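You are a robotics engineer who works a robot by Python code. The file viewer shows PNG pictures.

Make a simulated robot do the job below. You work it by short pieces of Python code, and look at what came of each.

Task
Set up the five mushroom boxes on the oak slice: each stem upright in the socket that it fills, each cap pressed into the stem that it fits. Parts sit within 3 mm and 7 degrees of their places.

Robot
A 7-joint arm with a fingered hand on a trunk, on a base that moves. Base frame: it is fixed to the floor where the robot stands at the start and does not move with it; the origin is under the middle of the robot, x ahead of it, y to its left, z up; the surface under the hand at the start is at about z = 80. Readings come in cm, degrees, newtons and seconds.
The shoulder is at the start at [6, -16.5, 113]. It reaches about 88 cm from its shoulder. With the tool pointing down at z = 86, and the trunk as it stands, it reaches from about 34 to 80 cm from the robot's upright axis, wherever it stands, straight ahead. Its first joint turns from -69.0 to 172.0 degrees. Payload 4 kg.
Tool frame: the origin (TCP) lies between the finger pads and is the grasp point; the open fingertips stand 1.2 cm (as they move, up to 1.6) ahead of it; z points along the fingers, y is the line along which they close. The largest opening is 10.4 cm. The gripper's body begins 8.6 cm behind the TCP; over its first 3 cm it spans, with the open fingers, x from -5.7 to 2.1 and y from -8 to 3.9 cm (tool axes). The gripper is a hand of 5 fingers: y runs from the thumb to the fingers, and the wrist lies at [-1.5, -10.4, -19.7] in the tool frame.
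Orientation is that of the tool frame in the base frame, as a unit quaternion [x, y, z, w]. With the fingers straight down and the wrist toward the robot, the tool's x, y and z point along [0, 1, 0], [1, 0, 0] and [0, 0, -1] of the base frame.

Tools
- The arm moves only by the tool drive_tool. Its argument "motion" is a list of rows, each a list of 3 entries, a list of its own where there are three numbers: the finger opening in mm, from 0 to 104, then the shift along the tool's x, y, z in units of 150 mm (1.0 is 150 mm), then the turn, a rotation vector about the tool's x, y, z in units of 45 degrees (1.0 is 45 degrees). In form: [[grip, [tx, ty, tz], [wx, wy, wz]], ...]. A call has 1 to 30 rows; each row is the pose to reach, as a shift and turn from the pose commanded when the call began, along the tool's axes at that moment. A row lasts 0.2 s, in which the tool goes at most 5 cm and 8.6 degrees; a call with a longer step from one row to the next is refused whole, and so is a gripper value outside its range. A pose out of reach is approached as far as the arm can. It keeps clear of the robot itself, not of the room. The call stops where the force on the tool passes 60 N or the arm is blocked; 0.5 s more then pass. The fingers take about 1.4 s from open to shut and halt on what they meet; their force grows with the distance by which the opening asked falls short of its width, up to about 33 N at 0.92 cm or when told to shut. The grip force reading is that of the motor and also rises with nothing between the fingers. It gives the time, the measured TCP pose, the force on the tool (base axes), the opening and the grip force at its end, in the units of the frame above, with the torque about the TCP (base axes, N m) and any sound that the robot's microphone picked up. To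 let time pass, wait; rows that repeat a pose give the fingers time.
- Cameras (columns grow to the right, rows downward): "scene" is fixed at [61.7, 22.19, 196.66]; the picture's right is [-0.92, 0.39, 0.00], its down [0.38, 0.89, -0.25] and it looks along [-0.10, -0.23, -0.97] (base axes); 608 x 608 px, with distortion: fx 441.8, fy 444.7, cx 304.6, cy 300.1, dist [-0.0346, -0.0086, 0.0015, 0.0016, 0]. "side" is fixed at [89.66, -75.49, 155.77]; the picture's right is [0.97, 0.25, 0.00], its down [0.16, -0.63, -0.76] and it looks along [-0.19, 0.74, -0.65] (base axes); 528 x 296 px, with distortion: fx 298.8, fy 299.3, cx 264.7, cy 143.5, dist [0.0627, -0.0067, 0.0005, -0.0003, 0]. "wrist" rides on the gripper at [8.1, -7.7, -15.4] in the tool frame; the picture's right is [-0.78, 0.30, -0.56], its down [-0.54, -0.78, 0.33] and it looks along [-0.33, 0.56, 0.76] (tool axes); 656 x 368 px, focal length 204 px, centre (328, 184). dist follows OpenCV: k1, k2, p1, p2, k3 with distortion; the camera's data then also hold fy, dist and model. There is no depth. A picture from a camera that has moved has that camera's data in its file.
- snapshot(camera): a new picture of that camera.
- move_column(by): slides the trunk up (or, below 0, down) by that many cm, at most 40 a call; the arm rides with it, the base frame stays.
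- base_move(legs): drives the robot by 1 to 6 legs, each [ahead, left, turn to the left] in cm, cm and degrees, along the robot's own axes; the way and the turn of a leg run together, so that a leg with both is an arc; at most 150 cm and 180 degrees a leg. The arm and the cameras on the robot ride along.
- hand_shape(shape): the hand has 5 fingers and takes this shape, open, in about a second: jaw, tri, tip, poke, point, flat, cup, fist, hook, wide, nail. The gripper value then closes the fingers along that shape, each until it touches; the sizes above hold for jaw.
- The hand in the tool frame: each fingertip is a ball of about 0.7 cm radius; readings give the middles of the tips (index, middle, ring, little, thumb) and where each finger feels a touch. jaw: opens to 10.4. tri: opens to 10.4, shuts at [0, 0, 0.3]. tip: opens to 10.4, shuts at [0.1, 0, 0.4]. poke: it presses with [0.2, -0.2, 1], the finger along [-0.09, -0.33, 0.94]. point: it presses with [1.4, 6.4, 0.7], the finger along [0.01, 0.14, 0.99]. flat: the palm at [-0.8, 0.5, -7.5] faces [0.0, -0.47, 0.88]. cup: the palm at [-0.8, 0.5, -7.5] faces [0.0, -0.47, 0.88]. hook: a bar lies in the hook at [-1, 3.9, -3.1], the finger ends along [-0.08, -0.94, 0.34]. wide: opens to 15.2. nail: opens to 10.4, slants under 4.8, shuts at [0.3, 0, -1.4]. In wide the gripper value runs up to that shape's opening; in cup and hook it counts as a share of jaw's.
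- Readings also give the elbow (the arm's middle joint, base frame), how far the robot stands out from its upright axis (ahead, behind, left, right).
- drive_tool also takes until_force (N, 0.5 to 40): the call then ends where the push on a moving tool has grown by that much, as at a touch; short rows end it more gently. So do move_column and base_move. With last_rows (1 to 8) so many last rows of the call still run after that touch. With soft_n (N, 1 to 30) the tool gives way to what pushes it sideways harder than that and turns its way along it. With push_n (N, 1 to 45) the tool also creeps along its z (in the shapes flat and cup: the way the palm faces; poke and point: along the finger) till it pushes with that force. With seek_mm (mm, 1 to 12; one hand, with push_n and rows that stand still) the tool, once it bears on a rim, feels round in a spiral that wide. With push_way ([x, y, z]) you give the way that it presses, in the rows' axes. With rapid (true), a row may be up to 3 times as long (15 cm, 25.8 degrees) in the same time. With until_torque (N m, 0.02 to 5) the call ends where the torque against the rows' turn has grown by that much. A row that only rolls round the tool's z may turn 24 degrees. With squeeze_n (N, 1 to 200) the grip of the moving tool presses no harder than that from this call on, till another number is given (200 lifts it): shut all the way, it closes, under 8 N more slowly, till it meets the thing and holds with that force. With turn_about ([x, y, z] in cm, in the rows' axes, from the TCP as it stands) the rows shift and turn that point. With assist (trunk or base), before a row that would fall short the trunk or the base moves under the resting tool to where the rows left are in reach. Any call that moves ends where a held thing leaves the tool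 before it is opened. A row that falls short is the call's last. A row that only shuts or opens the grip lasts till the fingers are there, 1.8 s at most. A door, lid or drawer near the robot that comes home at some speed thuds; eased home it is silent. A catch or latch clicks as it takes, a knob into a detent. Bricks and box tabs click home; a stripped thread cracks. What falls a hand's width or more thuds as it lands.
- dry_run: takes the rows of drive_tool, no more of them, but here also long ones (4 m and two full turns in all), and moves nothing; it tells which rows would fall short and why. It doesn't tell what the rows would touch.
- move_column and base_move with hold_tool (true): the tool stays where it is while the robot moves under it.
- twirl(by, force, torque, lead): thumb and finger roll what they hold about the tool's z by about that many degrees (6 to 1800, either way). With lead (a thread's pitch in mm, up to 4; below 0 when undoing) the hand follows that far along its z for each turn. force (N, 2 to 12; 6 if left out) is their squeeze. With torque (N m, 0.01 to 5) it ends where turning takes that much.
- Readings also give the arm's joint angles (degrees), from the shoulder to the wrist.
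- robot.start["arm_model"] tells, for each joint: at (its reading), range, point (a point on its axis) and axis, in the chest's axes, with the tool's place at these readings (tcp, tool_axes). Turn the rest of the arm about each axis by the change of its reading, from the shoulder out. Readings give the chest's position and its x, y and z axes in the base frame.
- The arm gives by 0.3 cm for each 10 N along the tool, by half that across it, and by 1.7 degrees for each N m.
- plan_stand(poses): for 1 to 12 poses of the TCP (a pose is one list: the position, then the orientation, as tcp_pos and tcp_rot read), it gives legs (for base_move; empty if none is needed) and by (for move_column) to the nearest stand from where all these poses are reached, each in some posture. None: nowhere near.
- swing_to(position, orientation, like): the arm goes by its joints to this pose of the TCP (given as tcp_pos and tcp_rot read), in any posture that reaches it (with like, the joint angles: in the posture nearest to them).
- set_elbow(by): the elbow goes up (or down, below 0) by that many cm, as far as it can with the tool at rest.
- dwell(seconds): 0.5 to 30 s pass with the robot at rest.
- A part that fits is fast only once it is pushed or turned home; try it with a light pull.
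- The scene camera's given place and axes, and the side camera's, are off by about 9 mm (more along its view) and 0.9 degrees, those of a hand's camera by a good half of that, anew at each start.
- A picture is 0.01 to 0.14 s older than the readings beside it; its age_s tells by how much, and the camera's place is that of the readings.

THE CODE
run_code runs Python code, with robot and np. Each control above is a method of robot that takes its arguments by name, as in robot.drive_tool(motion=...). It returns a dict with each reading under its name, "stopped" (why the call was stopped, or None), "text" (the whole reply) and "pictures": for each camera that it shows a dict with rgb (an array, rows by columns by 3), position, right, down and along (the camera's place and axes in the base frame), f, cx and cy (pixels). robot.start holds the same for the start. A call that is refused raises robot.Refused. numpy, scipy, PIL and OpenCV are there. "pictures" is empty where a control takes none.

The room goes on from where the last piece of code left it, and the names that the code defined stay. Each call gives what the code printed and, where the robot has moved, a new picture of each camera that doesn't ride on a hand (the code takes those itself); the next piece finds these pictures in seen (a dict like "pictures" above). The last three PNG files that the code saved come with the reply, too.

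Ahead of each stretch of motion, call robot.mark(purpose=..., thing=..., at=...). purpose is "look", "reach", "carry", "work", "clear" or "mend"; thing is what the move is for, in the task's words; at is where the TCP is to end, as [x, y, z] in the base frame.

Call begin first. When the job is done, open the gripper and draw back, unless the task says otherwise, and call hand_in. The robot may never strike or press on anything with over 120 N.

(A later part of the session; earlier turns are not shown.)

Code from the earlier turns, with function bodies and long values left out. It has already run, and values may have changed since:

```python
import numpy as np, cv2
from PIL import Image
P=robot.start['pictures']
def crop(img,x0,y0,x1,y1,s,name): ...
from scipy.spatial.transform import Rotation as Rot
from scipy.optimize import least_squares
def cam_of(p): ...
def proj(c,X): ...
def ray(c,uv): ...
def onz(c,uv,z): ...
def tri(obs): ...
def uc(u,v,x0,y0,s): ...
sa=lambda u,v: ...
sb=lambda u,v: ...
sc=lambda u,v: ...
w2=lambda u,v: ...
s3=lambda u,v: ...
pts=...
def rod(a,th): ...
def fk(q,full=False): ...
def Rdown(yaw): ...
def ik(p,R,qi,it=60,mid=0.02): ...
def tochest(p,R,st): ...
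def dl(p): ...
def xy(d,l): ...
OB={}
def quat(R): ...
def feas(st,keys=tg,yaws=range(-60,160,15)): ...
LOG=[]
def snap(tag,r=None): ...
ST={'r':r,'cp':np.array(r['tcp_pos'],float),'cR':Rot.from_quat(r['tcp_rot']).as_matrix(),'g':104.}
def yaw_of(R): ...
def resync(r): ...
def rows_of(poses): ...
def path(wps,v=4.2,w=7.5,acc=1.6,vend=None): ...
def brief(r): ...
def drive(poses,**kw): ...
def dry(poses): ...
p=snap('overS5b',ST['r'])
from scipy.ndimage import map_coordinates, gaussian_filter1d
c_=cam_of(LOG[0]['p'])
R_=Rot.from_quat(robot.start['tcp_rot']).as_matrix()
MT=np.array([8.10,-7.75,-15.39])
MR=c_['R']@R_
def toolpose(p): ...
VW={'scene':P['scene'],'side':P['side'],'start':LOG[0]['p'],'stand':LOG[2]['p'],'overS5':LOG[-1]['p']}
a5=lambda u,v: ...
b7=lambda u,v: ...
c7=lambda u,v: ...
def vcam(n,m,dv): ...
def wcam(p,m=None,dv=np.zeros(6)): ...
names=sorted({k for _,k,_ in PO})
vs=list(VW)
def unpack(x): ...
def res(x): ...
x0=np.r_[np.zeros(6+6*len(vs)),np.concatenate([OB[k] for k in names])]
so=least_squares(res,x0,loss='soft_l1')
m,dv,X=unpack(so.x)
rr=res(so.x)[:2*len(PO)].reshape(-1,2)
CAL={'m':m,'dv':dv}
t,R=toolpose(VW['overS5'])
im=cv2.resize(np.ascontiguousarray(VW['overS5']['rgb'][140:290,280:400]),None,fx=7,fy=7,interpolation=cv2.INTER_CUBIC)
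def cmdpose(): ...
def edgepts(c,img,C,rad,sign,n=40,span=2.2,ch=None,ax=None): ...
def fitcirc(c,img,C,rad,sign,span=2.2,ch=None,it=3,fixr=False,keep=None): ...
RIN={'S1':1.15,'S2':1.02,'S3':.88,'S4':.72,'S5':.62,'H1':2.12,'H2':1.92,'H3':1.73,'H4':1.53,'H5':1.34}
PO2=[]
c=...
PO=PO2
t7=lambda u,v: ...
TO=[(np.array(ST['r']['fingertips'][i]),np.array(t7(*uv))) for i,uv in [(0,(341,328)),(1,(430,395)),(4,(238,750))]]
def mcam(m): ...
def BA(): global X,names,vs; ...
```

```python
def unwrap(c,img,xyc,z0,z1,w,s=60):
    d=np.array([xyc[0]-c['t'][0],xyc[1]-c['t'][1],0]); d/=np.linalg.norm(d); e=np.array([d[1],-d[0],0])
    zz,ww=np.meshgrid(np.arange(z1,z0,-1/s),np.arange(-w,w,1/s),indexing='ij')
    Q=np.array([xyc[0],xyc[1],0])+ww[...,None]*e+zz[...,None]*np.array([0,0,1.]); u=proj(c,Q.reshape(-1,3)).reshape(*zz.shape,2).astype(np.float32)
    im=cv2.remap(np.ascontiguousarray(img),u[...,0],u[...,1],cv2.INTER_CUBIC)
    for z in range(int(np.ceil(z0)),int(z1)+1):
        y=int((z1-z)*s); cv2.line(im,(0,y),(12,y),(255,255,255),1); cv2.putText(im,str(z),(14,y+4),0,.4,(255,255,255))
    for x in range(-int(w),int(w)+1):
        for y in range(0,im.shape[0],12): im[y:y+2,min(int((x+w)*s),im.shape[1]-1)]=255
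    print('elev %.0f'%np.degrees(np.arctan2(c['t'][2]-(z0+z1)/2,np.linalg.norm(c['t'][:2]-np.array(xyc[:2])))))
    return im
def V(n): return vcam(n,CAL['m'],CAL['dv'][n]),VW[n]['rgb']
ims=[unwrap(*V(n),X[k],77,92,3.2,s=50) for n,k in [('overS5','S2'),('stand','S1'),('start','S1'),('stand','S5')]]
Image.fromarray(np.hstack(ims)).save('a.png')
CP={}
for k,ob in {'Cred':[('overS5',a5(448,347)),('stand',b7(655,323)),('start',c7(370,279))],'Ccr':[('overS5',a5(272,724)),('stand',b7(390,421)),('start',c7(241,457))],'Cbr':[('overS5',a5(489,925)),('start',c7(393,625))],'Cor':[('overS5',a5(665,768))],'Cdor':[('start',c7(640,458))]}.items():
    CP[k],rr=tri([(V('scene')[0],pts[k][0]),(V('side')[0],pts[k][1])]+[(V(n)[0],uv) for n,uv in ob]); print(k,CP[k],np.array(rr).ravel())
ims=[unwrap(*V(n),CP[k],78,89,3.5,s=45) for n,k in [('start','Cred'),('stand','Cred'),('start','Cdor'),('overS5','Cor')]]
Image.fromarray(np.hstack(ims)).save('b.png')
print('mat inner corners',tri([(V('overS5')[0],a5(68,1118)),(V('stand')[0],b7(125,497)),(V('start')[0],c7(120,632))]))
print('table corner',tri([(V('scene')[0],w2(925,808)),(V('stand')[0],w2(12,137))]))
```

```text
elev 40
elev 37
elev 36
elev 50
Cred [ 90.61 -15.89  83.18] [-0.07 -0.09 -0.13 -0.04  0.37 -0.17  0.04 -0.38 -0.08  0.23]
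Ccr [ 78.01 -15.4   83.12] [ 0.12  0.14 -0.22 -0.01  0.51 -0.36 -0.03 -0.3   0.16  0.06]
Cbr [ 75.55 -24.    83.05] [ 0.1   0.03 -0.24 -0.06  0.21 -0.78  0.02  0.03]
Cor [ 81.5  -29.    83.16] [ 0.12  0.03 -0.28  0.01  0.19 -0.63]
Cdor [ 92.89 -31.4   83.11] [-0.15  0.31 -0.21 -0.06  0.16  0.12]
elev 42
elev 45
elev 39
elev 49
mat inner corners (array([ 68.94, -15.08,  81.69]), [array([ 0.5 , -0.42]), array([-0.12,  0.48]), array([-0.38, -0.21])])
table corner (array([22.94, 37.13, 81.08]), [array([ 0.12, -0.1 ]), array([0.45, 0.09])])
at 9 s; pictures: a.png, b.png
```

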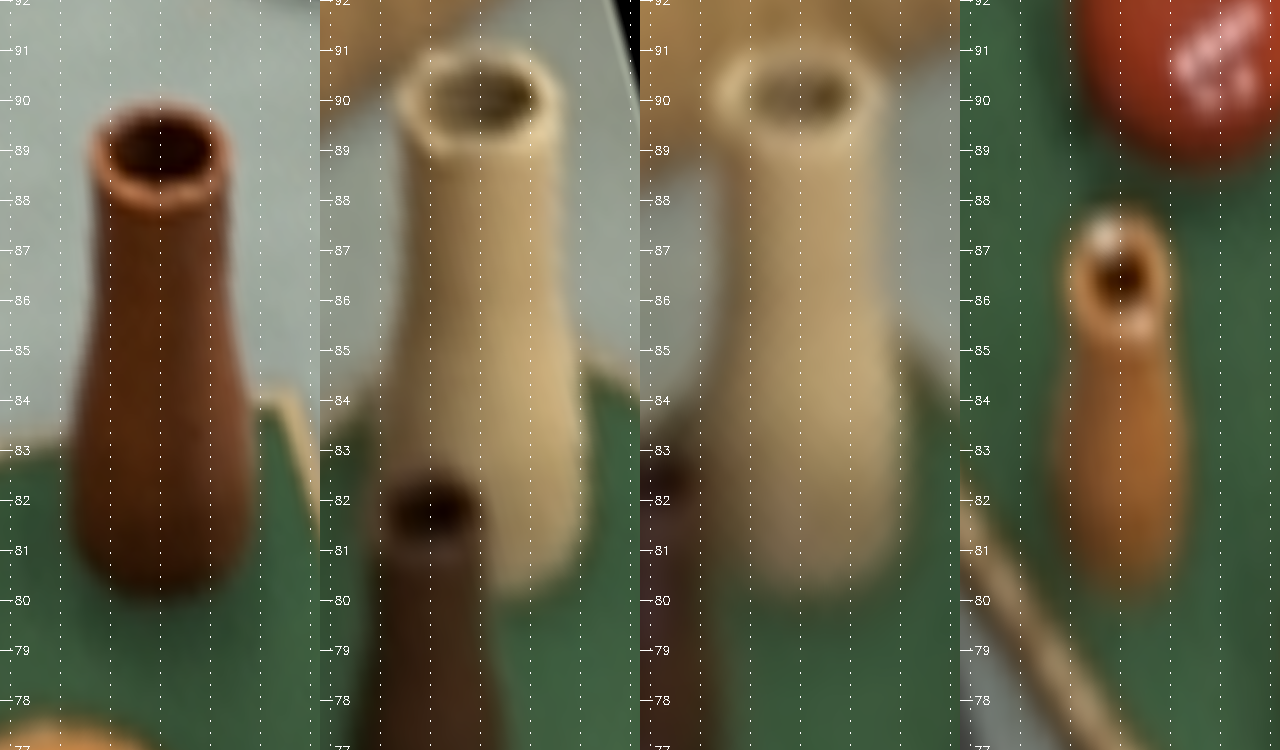

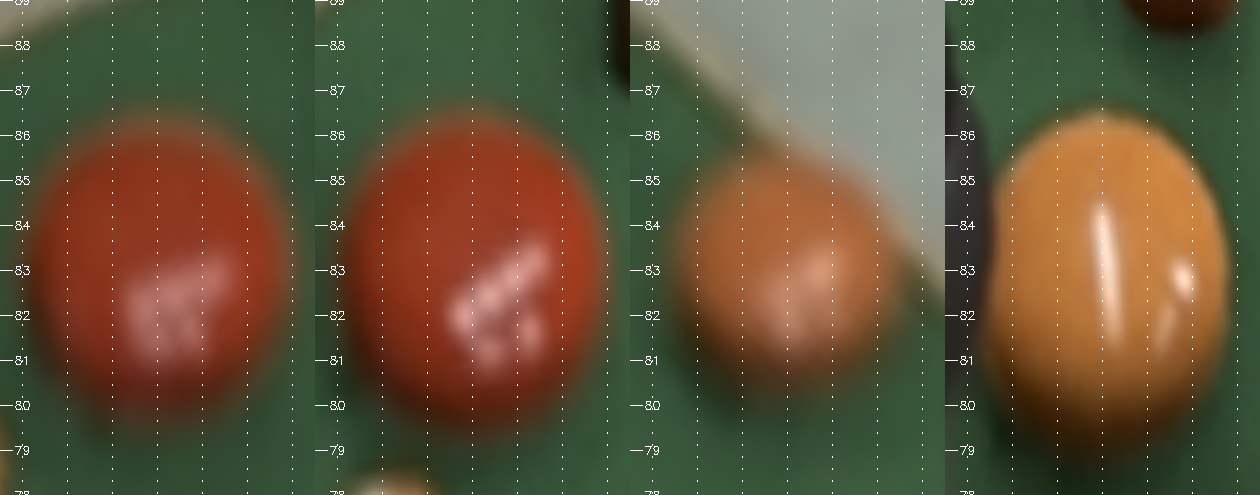

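```python
def look(tag,box=(250,150,400,290),s=6,name='a.png'):
    p=snap(tag,ST['r']); VW_all[tag]=p; t,R=toolpose(p); ST['at'],ST['aR'],ST['p']=t,R,p
    print(tag,'tool',t,'yaw %.1f'%yaw_of(R),'z',R[:,2].round(3).tolist(),'cmd',cmdpose())
    if name: crop(p['rgb'],*box,s,name)
    return wcam(p),p['rgb']
VW_all={}
ST['cp']=toolpose(LOG[-1]['p'])[0]
def grasp_pos(C,z,yaw,off=(-0.05,0.1)):
    R=Rdown(yaw); q=np.array([C[0],C[1],z])-R@np.array([off[0],off[1],0]); return q
g=grasp_pos(X['S5'],85.95,0)
robot.mark(purpose='reach',thing='smallest stem',at=[float(a) for a in g])
r=drive(path([(g+[0,0,5],0,42),(g,0,38)],v=3,vend=0.6))
c,im=look('atS5')
C,rad,e,n=fitcirc(c,im,X['S5'],.63,1,span=3); print(C,rad,e,n,'in tool',ST['aR'].T@(C-ST['at']))
```

```text
t 11.3 stop None tcp [82.93, -11.42, 85.71] err [-0.15 -0.15 -0.24] yaw 0.2 z [-0. -0. -1.] F [0.0, 0.1, 0.5] M [-0.01, -0.04, 0.01] w 3.82 gf 0.0
  tips [[0.87, 2.62, 0.32], [-0.87, 2.61, 0.42], [0.04, -2.69, 0.31]] q [34.9, 77.9, -56.2, 99.0, -143.0, 68.4, -87.8] elbow [64.25, -41.83, 116.44] [  8.7  -62.97] chest z 122.86
  >> joints allow a turn about the tool's z of: [290.0, -50.0]
atS5 tool [ 83.06 -11.27  85.88] yaw 0.1 z [-0.003, 0.001, -1.0] cmd [ 82.89 -11.52  85.79]
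[ 83.23 -11.55  86.46] 0.7593433999030705 0.03592753925486125 29 in tool [-0.28  0.17 -0.58]
at 11 s; pictures: scene, side, a.png
```

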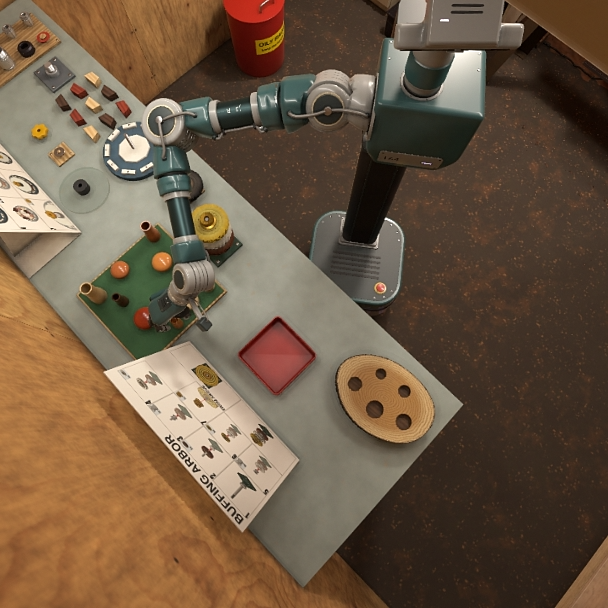

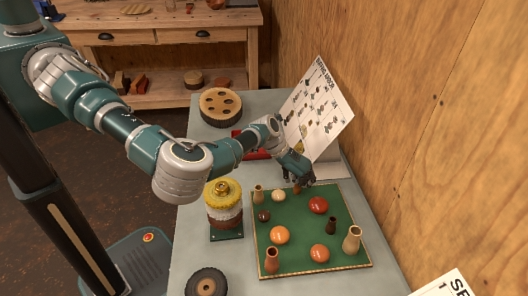

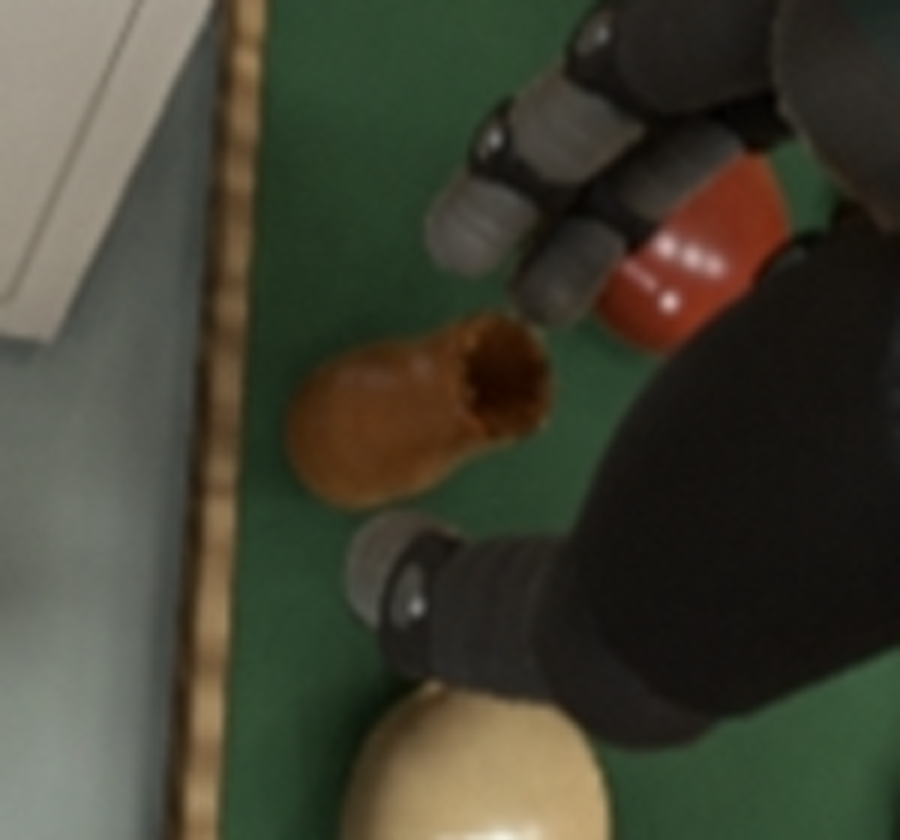

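```python
ZM=81.4
def stemprof(H,rf,rn,h1=.22,h2=.72,lip=.03):
    z=np.unique(np.r_[0,.05,.1,.2,np.linspace(.3,H,40)]); u=np.clip((z/H-h1)/(h2-h1),0,1); r=rf+(rn-rf)*(3*u*u-2*u**3)
    r=r-np.clip(.2-z,0,1)*.6+lip*np.clip((z/H-.85)/.15,0,1); return z-H,r     # origin at the mouth
def sd_rays(c,u,O,Rm,prof):
    z,r=prof; d=ray(c,u)@Rm; o=(c['t']-O)@Rm
    k=(z[None,:]-o[2])/d[:,2:3]; q=o[None,None,:2]+k[...,None]*d[:,None,:2]
    return (np.linalg.norm(q,axis=2)-r[None,:]).min(1)
def outline(c,O,Rm,prof,n=90):
    z,r=prof; a=np.linspace(0,2*np.pi,48,endpoint=False)
    U=[proj(c,O+np.c_[ri*np.cos(a),ri*np.sin(a),0*a+zi]@Rm.T) for zi,ri in zip(z,r)]
    lo=np.min(np.concatenate(U),0)-3; hi=np.max(np.concatenate(U),0)+3; S=10
    M=np.zeros((int((hi[1]-lo[1])*S),int((hi[0]-lo[0])*S)),np.uint8)
    for A,B in zip(U[:-1],U[1:]): cv2.fillConvexPoly(M,cv2.convexHull(np.round((np.r_[A,B]-lo)*S).astype(np.int32)),1)
    ct=max(cv2.findContours(M,cv2.RETR_EXTERNAL,cv2.CHAIN_APPROX_NONE)[0],key=len)[:,0,:].astype(float)
    ct=gaussian_filter1d(ct,5,axis=0,mode='wrap'); tg=np.roll(ct,-3,0)-np.roll(ct,3,0); nr=np.c_[tg[:,1],-tg[:,0]]; nr/=np.linalg.norm(nr,axis=1,keepdims=True)
    if ((ct-ct.mean(0))*nr).sum()<0: nr=-nr
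    i=np.linspace(0,len(ct),n,endpoint=False).astype(int); return ct[i]/S+lo,nr[i]
def siledges(c,img,O,Rm,prof,span,bg=None,keep=None):
    u,nr=outline(c,O,Rm,prof); s=np.arange(-span-2,span+2.01,.1); f=img.astype(float)
    pr=np.stack([map_coordinates(f[...,k],[u[:,1,None]+nr[:,1,None]*s,u[:,0,None]+nr[:,0,None]*s],order=1,mode='nearest') for k in range(3)],2)
    ins=pr[:,:8].mean(1); out=pr[:,-8:].mean(1); dv=out-ins; mag=np.linalg.norm(dv,axis=1)
    dch=dv-0.6*(dv@np.ones(3)/3)[:,None]
    d=gaussian_filter1d((pr*dch[:,None,:]).sum(2),5,axis=1,order=1); d[:,:18]=-1e9; d[:,-18:]=-1e9; j=d.argmax(1)
    wood=(ins[:,0]>ins[:,1]*1.08)&(ins[:,0]-ins[:,2]>0.3*ins[:,0])
    ok=(j>18)&(j<len(s)-19)&(mag>12)&wood&(u[:,0]>3)&(u[:,1]>3)&(u[:,0]<img.shape[1]-4)&(u[:,1]<img.shape[0]-4)
    if bg=='green': ok&=(out[:,1]>out[:,0]*1.2)
    if bg=='light': ok&=(out[:,1]>out[:,0]*1.2)|(out.mean(1)>95)
    e=u+nr*s[j][:,None]
    if keep is not None: ok&=keep(e)
    return e[ok]
def tiltR(a,b): return Rot.from_rotvec(np.radians([a,b,0])).as_matrix()
def fitsil(views,model,x0,sig,bg='light',span=3,show=None,keep=None):
    """model(x)->(O,Rm,prof); sig: prior widths"""
    x=np.array(x0,float); x0=x.copy(); sig=np.array(sig,float)
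    for it in range(4):
        E=[siledges(c,im,*model(x),span if it==0 else 1.6,bg,keep) for c,im in views]
        def f(x):
            O,Rm,pf=model(x); return np.r_[np.concatenate([sd_rays(c,e,O,Rm,pf)/(np.linalg.norm(O-c['t'])/c['fx'])/.4 for (c,_),e in zip(views,E) if len(e)]),(x-x0)/sig]
        so=least_squares(f,x,loss='cauchy',x_scale=sig); x=so.x
    if show:
        ims=[]
        for (c,im),e in zip(views,E):
            u,_=outline(c,*model(x),n=200); m=np.round(u.mean(0)).astype(int); h=int(np.abs(u-m).max()*1.35)+3; S=500/(2*h)
            Mx=np.array([[S,0,-(m[0]-h)*S],[0,S,-(m[1]-h)*S]]); a=cv2.warpAffine(np.ascontiguousarray(im),Mx,(500,500),flags=cv2.INTER_CUBIC)
            for q in u: cv2.circle(a,tuple(((q-m+h)*S).astype(int).tolist()),0,(0,255,255),1)
            for q in e: cv2.circle(a,tuple(((q-m+h)*S).astype(int).tolist()),1,(255,0,255),-1)
            ims.append(a)
        if show is True: return x,so,np.hstack(ims)
        Image.fromarray(np.hstack(ims)).save(show)
    return x,so,[len(e) for e in E]
def W(tag): 
    if tag in CAL['dv']: return V(tag)
    return wcam(VW_all[tag]),VW_all[tag]['rgb']
SP={}
def stemfit(k,views,rf,rn):
    mod=lambda x:(x[:3],np.eye(3),stemprof(x[2]-x[3],*x[4:]))
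    x,so,im=fitsil(views,mod,[*X[k],ZM,rf,rn,.22,.72,.03],[.3,.3,.1,.15,.2,.2,.1,.1,.03],show=True); print(k,x,'med res',np.median(np.abs(so.fun))*.4); SP[k]=x; return im
i1=stemfit('S5',[W('atS5'),W('overS5'),W('stand')],1.27,.95)
i2=stemfit('S3',[W('overS5'),W('stand'),W('side')],1.67,1.25)
Image.fromarray(np.vstack([i1,i2])).save('a.png')
mod=lambda x:(np.r_[x,SP['S5'][2]],np.eye(3),stemprof(SP['S5'][2]-SP['S5'][3],*SP['S5'][4:]))
for v in ['atS5','overS5','stand']: print(v,fitsil([W(v)],mod,SP['S5'][:2],[.5,.5])[0])
print(ST['aR'].T@(SP['S5'][:3]-ST['at']))
```

```text
S5 [ 83.21 -11.31  86.54  82.03   1.31   0.99   0.26   0.75   0.02] med res 0.16543075703536309
S3 [ 72.24 -17.99  87.96  81.8    1.72   0.92   0.19   1.05   0.03] med res 0.16467509762143906
atS5 [ 83.23 -11.31]
overS5 [ 83.18 -11.3 ]
stand [ 82.97 -11.23]
[-0.04  0.15 -0.65]
at 11 s; pictures: a.png
```

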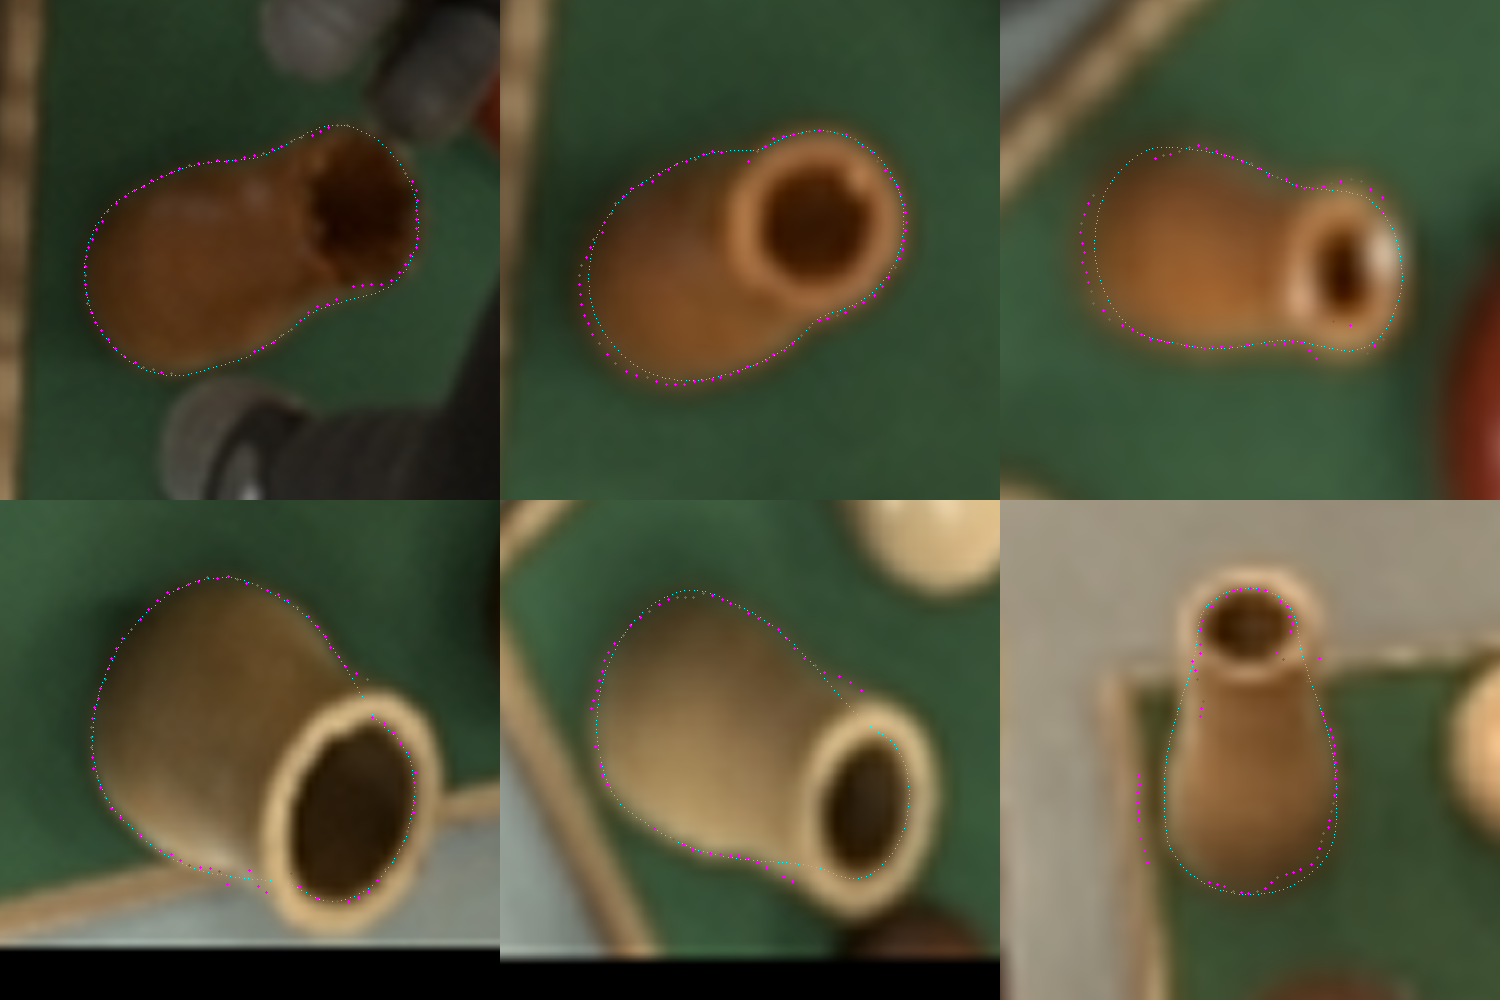

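```python
robot.mark(purpose='reach',thing='smallest stem',at=[float(a) for a in ST['cp']])
r=drive([(ST['cp'],ST['cR'],0)],squeeze_n=14)
c,im=look('gripS5')
```

```text
t 13.1 stop None tcp [82.94, -11.46, 85.71] err [-0.14 -0.19 -0.24] yaw 0.2 z [-0. -0. -1.] F [-0.3, 0.3, -0.8] M [0.0, 0.0, -0.03] w 1.23 gf 13.4
  tips [[0.84, 1.12, 0.41], [-0.89, 1.35, 0.42], [0.11, -1.4, 0.22]] q [34.9, 78.0, -56.2, 99.0, -143.1, 68.4, -87.8] elbow [64.25, -41.83, 116.44] [  8.7  -62.97] chest z 122.86
  >> mean force: [0.0, 0.13, 0.02]
  >> touch: [[0.6, 0.8, 0.35], [-0.62, 0.88, 0.48], -, -, [0.03, -0.88, 0.3]]
  >> joints allow a turn about the tool's z of: [290.0, -50.0]
gripS5 tool [ 83.07 -11.3   85.89] yaw 0.1 z [-0.002, 0.0, -1.0] cmd [ 82.87 -11.47  85.79]
at 13 s; pictures: scene, side, a.png
```

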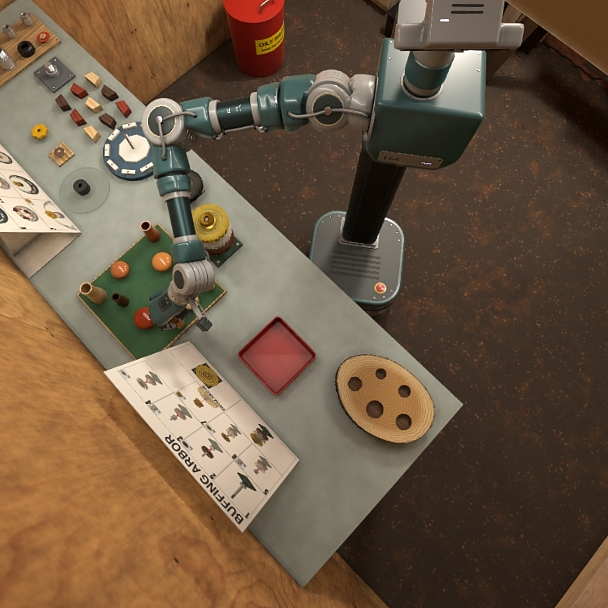

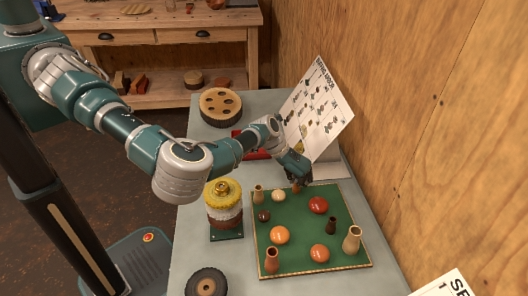

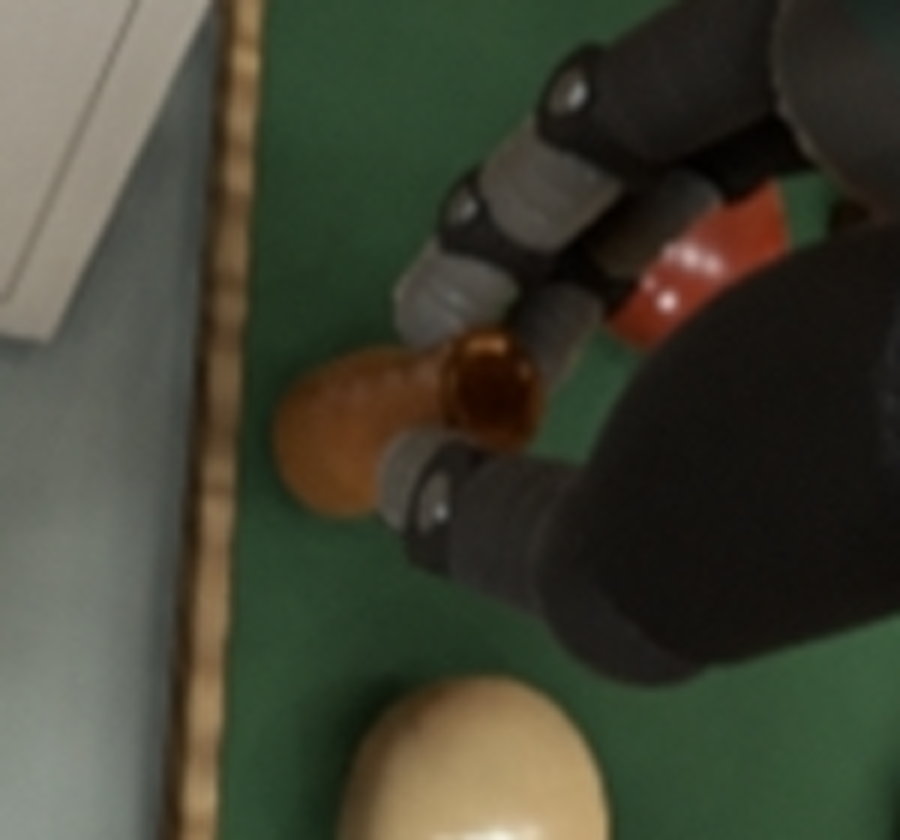

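```python
PROF={'S5':stemprof(SP['S5'][2]-SP['S5'][3],*SP['S5'][4:])}
def inhand(k,tag,bg='light',x0=None,show='b.png',span=3,sig=(.3,.3,.08,3,3)):
    p=VW_all[tag]; t,R=toolpose(p); c=wcam(p); F=np.diag([1,-1,-1.])
    mod=lambda x:(t+R@x[:3],R@tiltR(x[3],x[4])@F,PROF[k])
    x,so,n=fitsil([(c,p['rgb'])],mod,x0,sig,bg=bg,show=show,span=span)
    foot=x[:3]+tiltR(x[3],x[4])@np.array([0,0,-PROF[k][0][0]])
    print('in hand: mouth',x[:3],'tilt',x[3:],'foot',foot,'n',n,'res %.2f'%(np.median(np.abs(so.fun))*.4)); return x,foot
xh,foot=inhand('S5','gripS5',x0=[0,0,-.65,0,0])
g=np.r_[X['H5'][:2],94.0]
ps=path([(ST['cp']+[0,0,4],0,0),(np.r_[xy(32,-34),99],15,0),(np.r_[xy(14,-4),98],62,0),(g,70,0)],vend=1.0)
dry(ps)
robot.mark(purpose='carry',thing='smallest stem',at=[float(g[0]),float(g[1]),88.0])
r=drive(ps); c,im=look('overH5',box=(170,130,400,330),s=5)
```

```text
in hand: mouth [-0.01  0.01 -0.64] tilt [0.81 1.48] foot [ 0.11 -0.05  3.86] n [48] res 0.12
19 rows; every row is in reach
fingertips at the last pose, as now bent (base frame): [[39.3, 22.9, 93.4], [41.0, 22.5, 93.4], [41.8, 20.0, 99.8], [42.9, 19.6, 100.4], [39.2, 20.2, 93.5]]
t 18.1 stop None tcp [39.8, 21.46, 93.78] err [-0.14 -0.3  -0.22] yaw 69.7 z [-0.    0.01 -1.  ] F [0.6, 0.0, -0.4] M [-0.02, 0.02, -0.04] w 1.14 gf 14.3
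  tips [[0.84, 1.12, 0.41], [-0.89, 1.35, 0.42], [0.11, -1.4, 0.22]] q [58.6, 24.4, -70.3, 108.4, -149.0, 85.7, -118.3] elbow [58.15, -12.64, 107.27] [ 14.06 -33.63] chest z 122.96
  >> touch: [[0.53, 0.84, 0.4], [-0.62, 0.9, 0.41], -, -, [0.03, -0.87, 0.22]]
  >> joints allow a turn about the tool's z of: [300.0, -40.0]
overH5 tool [39.82 21.66 93.79] yaw 69.9 z [-0.002, 0.005, -1.0] cmd [39.72 21.52 93.79]
at 18 s; pictures: scene, side, b.png, a.png
```

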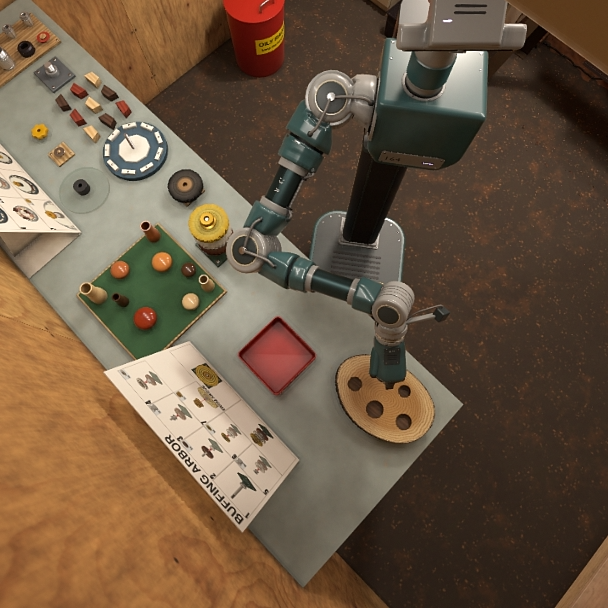

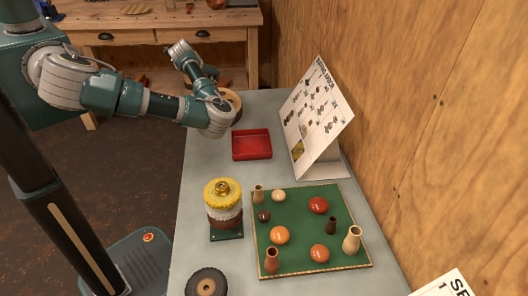

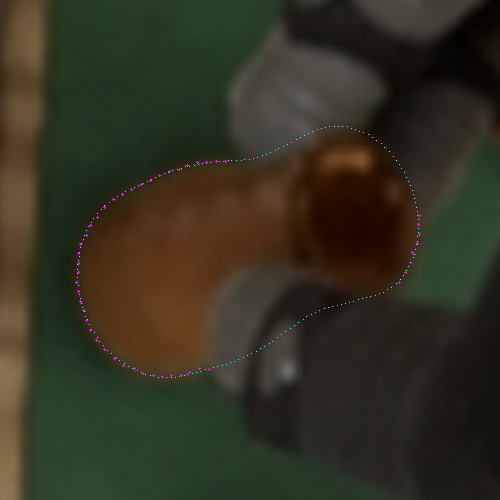

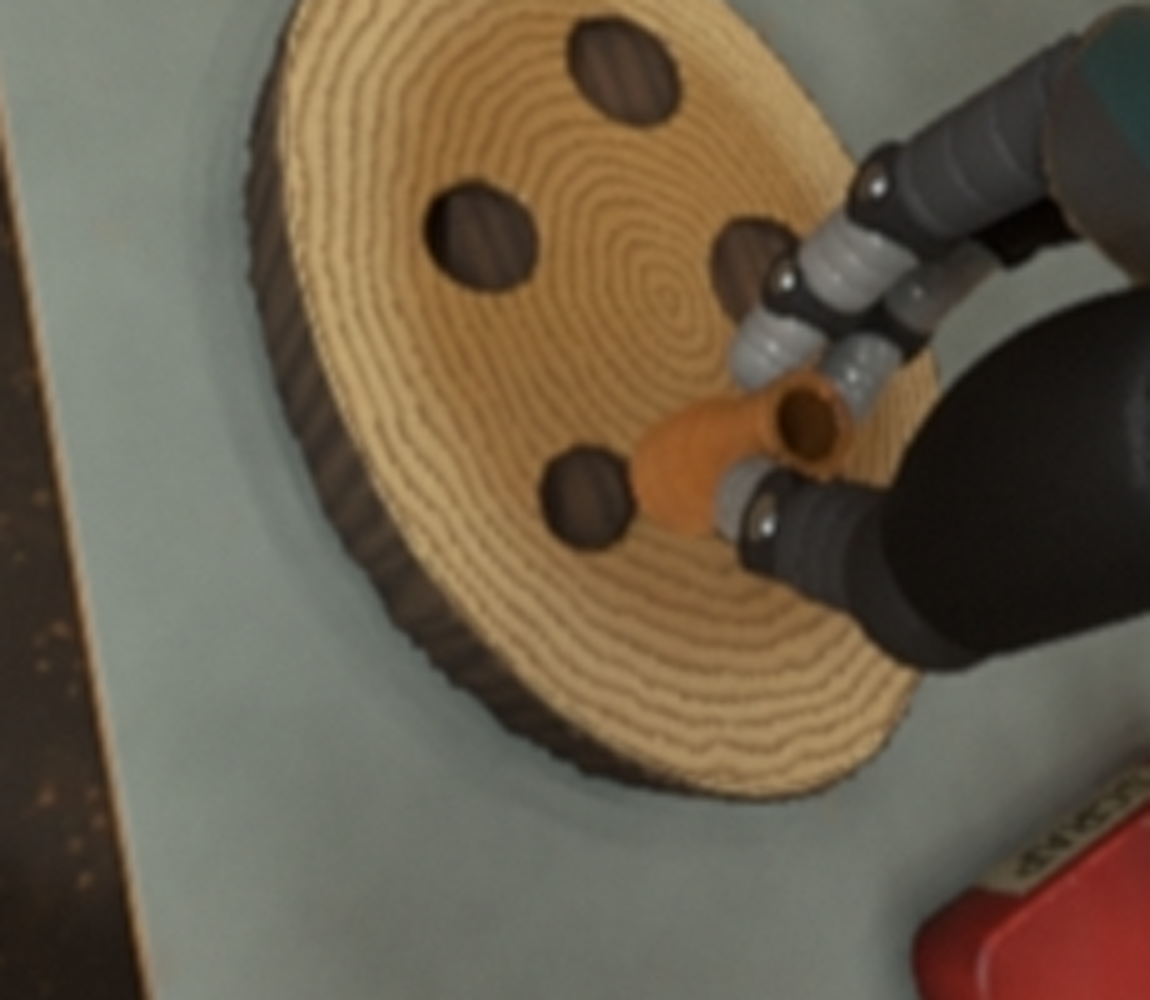

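```python
RIN.update({'H1':2.13,'H2':1.94,'H3':1.75,'H4':1.54,'H5':1.35,'S1':1.23,'S2':1.08,'S3':.93,'S4':.78,'S5':.63})
def addview(tag,keys,span=2.5):
    VW[tag]=VW_all[tag]; c,im=W(tag)
    for k in keys:
        C,rad,e,n=fitcirc(c,im,X[k],RIN[k],1,span=span); print(k,C,'d',C-X[k],'r %.2f e %.3f n %d'%(rad,e,n)); PO.append((tag,k,proj(c,C)[0]))
addview('overH5',['H2','H4','H5'])
PO.append(('atS5','S5',proj(W('atS5')[0],[83.23,-11.31,86.54])[0])); VW['atS5']=VW_all['atS5']
BA()
xh,foot=inhand('S5','overH5',bg=None,x0=xh,span=2)
def chestT(r):
    Rc=np.array(r['chest axes']).T; return np.array(r['chest position']),Rc
def simarm(r,poses,q=None,kn=0.0):
    tc,Rc=chestT(r); q=np.array(r['joint angles'] if q is None else q,float); out=[]
    for p,R,g in poses:
        q,e=ik(Rc.T@(p-tc),Rc.T@R,q,it=14,mid=kn); _,_,ps_,_=fk(q,True); out.append((q,tc+ps_@Rc.T,e))
    return out
rr=[L['r'] for L in LOG if L['tag']=='gripS5'][0]
for q,J,e in simarm(rr,ps): print(q.round(0),dl(J[3]),J[3][2].round(1),round(e,2))
```

```text
H2 [39.69 34.58 84.96] d [-0.12  0.02  0.  ] r 1.88 e 0.018 n 40
H4 [36.26 28.07 85.03] d [-0.11  0.08  0.  ] r 1.50 e 0.022 n 40
H5 [39.73 21.91 85.11] d [-0.21  0.14  0.  ] r 1.31 e 0.019 n 40
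cost 14.3 m [-0.48 -0.3   0.4  -0.07 -0.13 -0.23] sd [0.1  0.12 0.17 0.16 0.16 0.18]
  scene [ 0.51  0.25  1.06  0.49  0.37 -0.33]
  side [-0.14 -0.25  0.76  0.1  -0.25  0.36]
  start [ 0.02  0.01  0.    0.02 -0.01 -0.01]
  stand [ 0.    0.05 -0.02 -0.01 -0.02  0.03]
  overS5 [-0.01 -0.05  0.01 -0.   -0.01 -0.01]
  overH5 [ 0.01 -0.03  0.02 -0.   -0.    0.01]
  atS5 [-0.03  0.01 -0.03 -0.   -0.    0.  ]
{'H1': [45.04, 29.1, 84.9], 'H2': [39.79, 34.73, 84.77], 'H3': [46.97, 21.56, 84.81], 'H4': [36.32, 28.15, 84.83], 'H5': [39.88, 21.94, 84.82], 'S1': [100.65, -27.01, 90.01], 'S2': [81.42, -37.72, 89.04], 'S3': [72.28, -18.03, 88.0], 'S4': [94.99, -22.93, 87.27], 'S5': [83.24, -11.33, 86.44]}
[] tips [-0.14  0.5   0.21 -0.47 -0.06  0.14]
in hand: mouth [-0.05 -0.02 -0.61] tilt [1.98 0.31] foot [-0.02 -0.17  3.89] n [74] res 0.31
[  36.   78.  -56.   98. -142.   69.  -89.] [  8.46 -63.15] 116.4 0.0
[  38.   80.  -54.  100. -140.   71.  -91.] [  8.3  -63.57] 117.4 0.0
[  40.   81.  -53.  104. -137.   75.  -94.] [  8.05 -64.06] 118.6 0.0
[  43.   82.  -51.  109. -135.   78.  -97.] [  7.97 -64.25] 119.2 0.0
[  45.   82.  -50.  114. -134.   81.  -99.] [  8.2  -64.03] 119.3 0.0
[  46.   80.  -49.  118. -134.   83. -101.] [  8.84 -63.25] 118.5 0.0
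[  47.   77.  -50.  121. -135.   84. -103.] [  9.71 -62.  ] 117.3 0.0
[  48.   72.  -50.  124. -136.   86. -104.] [ 10.73 -60.32] 115.9 0.0
[  49.   68.  -51.  126. -137.   88. -107.] [ 11.8  -58.19] 114.4 0.0
[  51.   62.  -53.  126. -139.   90. -109.] [ 12.83 -55.66] 112.9 0.0
[  52.   57.  -55.  126. -140.   91. -111.] [ 13.73 -52.77] 111.5 0.0
[  54.   51.  -57.  125. -141.   92. -113.] [ 14.44 -49.6 ] 110.4 0.0
[  55.   45.  -59.  124. -142.   92. -115.] [ 14.89 -46.26] 109.4 0.0
[  57.   40.  -61.  121. -143.   92. -117.] [ 15.07 -42.79] 108.7 0.0
[  58.   34.  -63.  117. -145.   92. -118.] [ 14.89 -39.38] 108.1 0.0
[  58.   29.  -65.  113. -146.   90. -119.] [ 14.38 -36.84] 107.4 0.0
[  58.   26.  -67.  110. -148.   88. -120.] [ 13.87 -35.11] 106.9 0.0
[  58.   24.  -68.  108. -149.   87. -121.] [ 13.5  -34.01] 106.6 0.0
[  58.   23.  -68.  107. -149.   86. -121.] [ 13.33 -33.53] 106.5 0.0
at 18 s; pictures: b.png
```

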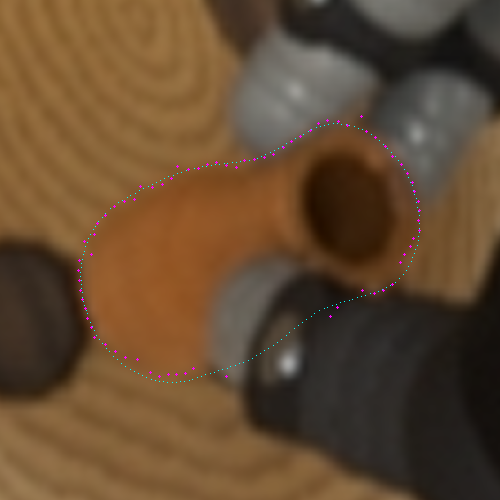

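```python
def sync_cam():
    ST['cp']=ST['at'].copy()
sync_cam()
foot=np.array([0.04,-0.11,0])
g=np.r_[X['H5'][:2],89.7]-Rdown(70)@foot
robot.mark(purpose='carry',thing='smallest stem',at=[float(g[0]),float(g[1]),88.0])
r=drive(path([(g,70,0)],v=2,vend=.5)); c,im=look('rimH5',box=(220,130,400,290),s=6)
print('foot minus socket',(ST['at']+ST['aR']@np.r_[foot[:2],4.4])-X['H5'])
for k in ['H4','H2']:
    C,rad,e,n=fitcirc(c,im,X[k],RIN[k],1); print(k,C-X[k],rad,e,n)
```

```text
t 19.5 stop None tcp [39.79, 21.67, 89.76] err [-0.16 -0.36  0.06] yaw 69.9 z [ 0.01  0.   -1.  ] F [-0.2, 0.2, 0.0] M [0.02, -0.03, -0.01] w 1.11 gf 14.1
  tips [[0.84, 1.12, 0.41], [-0.82, 1.14, 0.37], [0.1, -1.54, 0.23]] q [55.1, 24.1, -72.3, 104.9, -153.1, 81.2, -118.5] elbow [57.15, -13.5, 105.25] [ 12.81 -34.05] chest z 122.97
  >> touch: [[0.58, 0.68, 0.42], [-0.64, 0.92, 0.39], -, -, [0.0, -0.93, 0.39]]
  >> joints allow a turn about the tool's z of: [300.0, -40.0]
rimH5 tool [39.93 21.92 89.8 ] yaw 69.8 z [0.004, 0.004, -1.0] cmd [39.9  21.92 89.71]
foot minus socket [-0.01 -0.09  0.58]
H4 [-0.01  0.08  0.  ] 1.5277461025971903 0.011998847113801614 40
H2 [0.05 0.16 0.  ] 1.9245916575089075 0.015563761781334895 40
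at 19 s; pictures: scene, side, a.png
```

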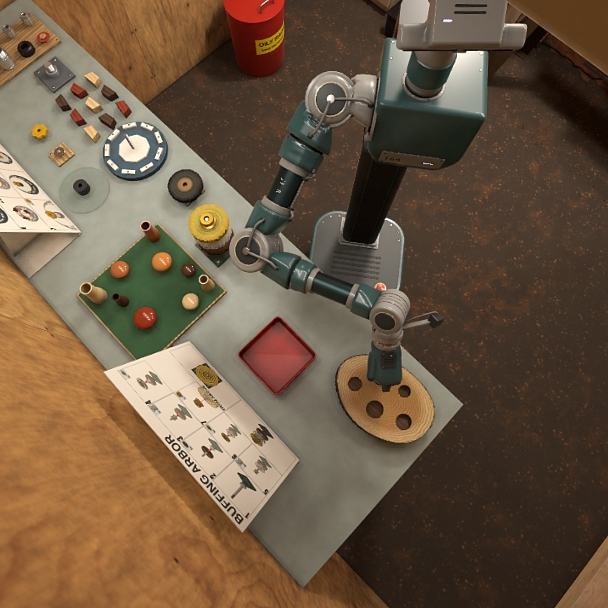

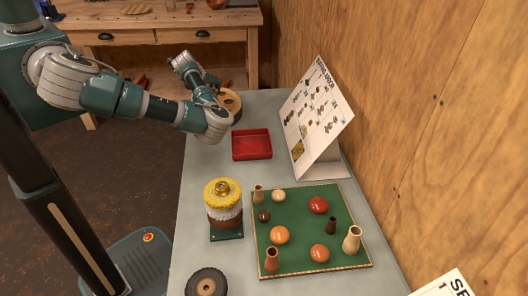

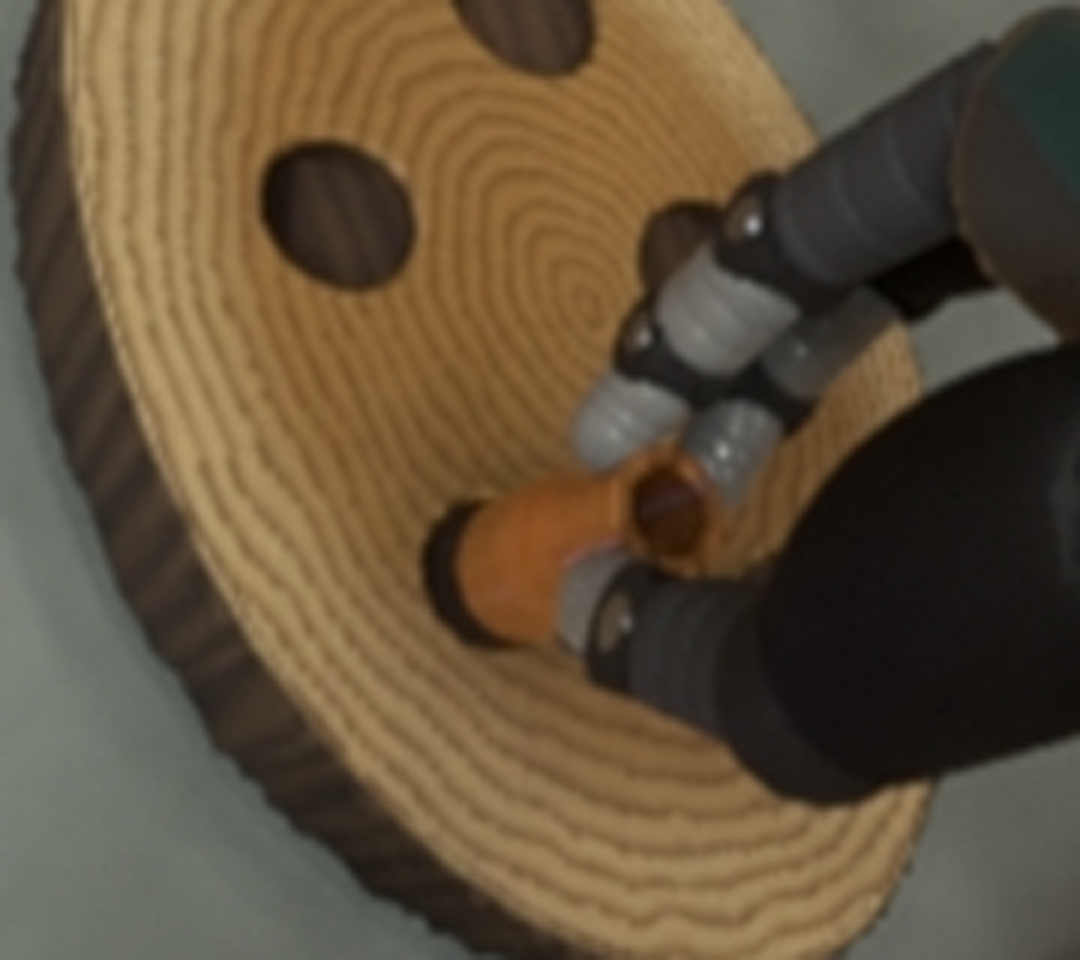

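```python
xh,foot2=inhand('S5','rimH5',bg=None,x0=xh,span=2)
sync_cam()
g=np.r_[X['H5'][:2]+[0,0.06],0]-Rdown(70)@np.r_[(foot[:2]+foot2[:2])/2,0]; print(g)
z0=ST['cp'][2]
ps=[(np.r_[g[:2],z],Rdown(70),0) for z in np.arange(z0-.25,86.9,-.25)]
r=drive(ps,until_force=3); c,im=look('inH5',box=(220,130,400,290),s=6)
```

```text
in hand: mouth [-0.15  0.07 -0.44] tilt [1.94 0.95] foot [-0.07 -0.08  4.06] n [66] res 0.23
[39.9  22.09  0.  ]
t 21.2 stop stopped in row 6: the force on the tool changed by as much as was asked; the commanded pose now lies on the row's line, as far along as the tool got tcp [39.92, 22.06, 88.87] err [ 0.02 -0.03  1.82] yaw 69.9 z [ 0.  0. -1.] F [0.7, -0.3, -0.5] M [0.01, -0.01, 0.01] w 1.12 gf 14.0
  tips [[0.88, 1.04, 0.46], [-0.77, 1.25, 0.32], [0.1, -1.54, 0.23]] q [54.7, 23.9, -73.0, 103.8, -153.7, 80.0, -118.3] elbow [57.08, -13.45, 105.15] [ 12.76 -33.98] chest z 122.97
  >> touch: [[0.57, 0.74, 0.46], [-0.57, 0.76, 0.45], -, -, [0.06, -1.04, 0.37]]
  >> joints allow a turn about the tool's z of: [300.0, -40.0]
  >> stopped in row 6: the force on the tool changed by as much as was asked; the commanded pose now lies on the row's line, as far along as the tool got
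inH5 tool [40.02 22.2  88.9 ] yaw 69.9 z [0.002, 0.003, -1.0] cmd [39.89 22.06 88.83]
at 21 s; pictures: scene, side, b.png, a.png
```

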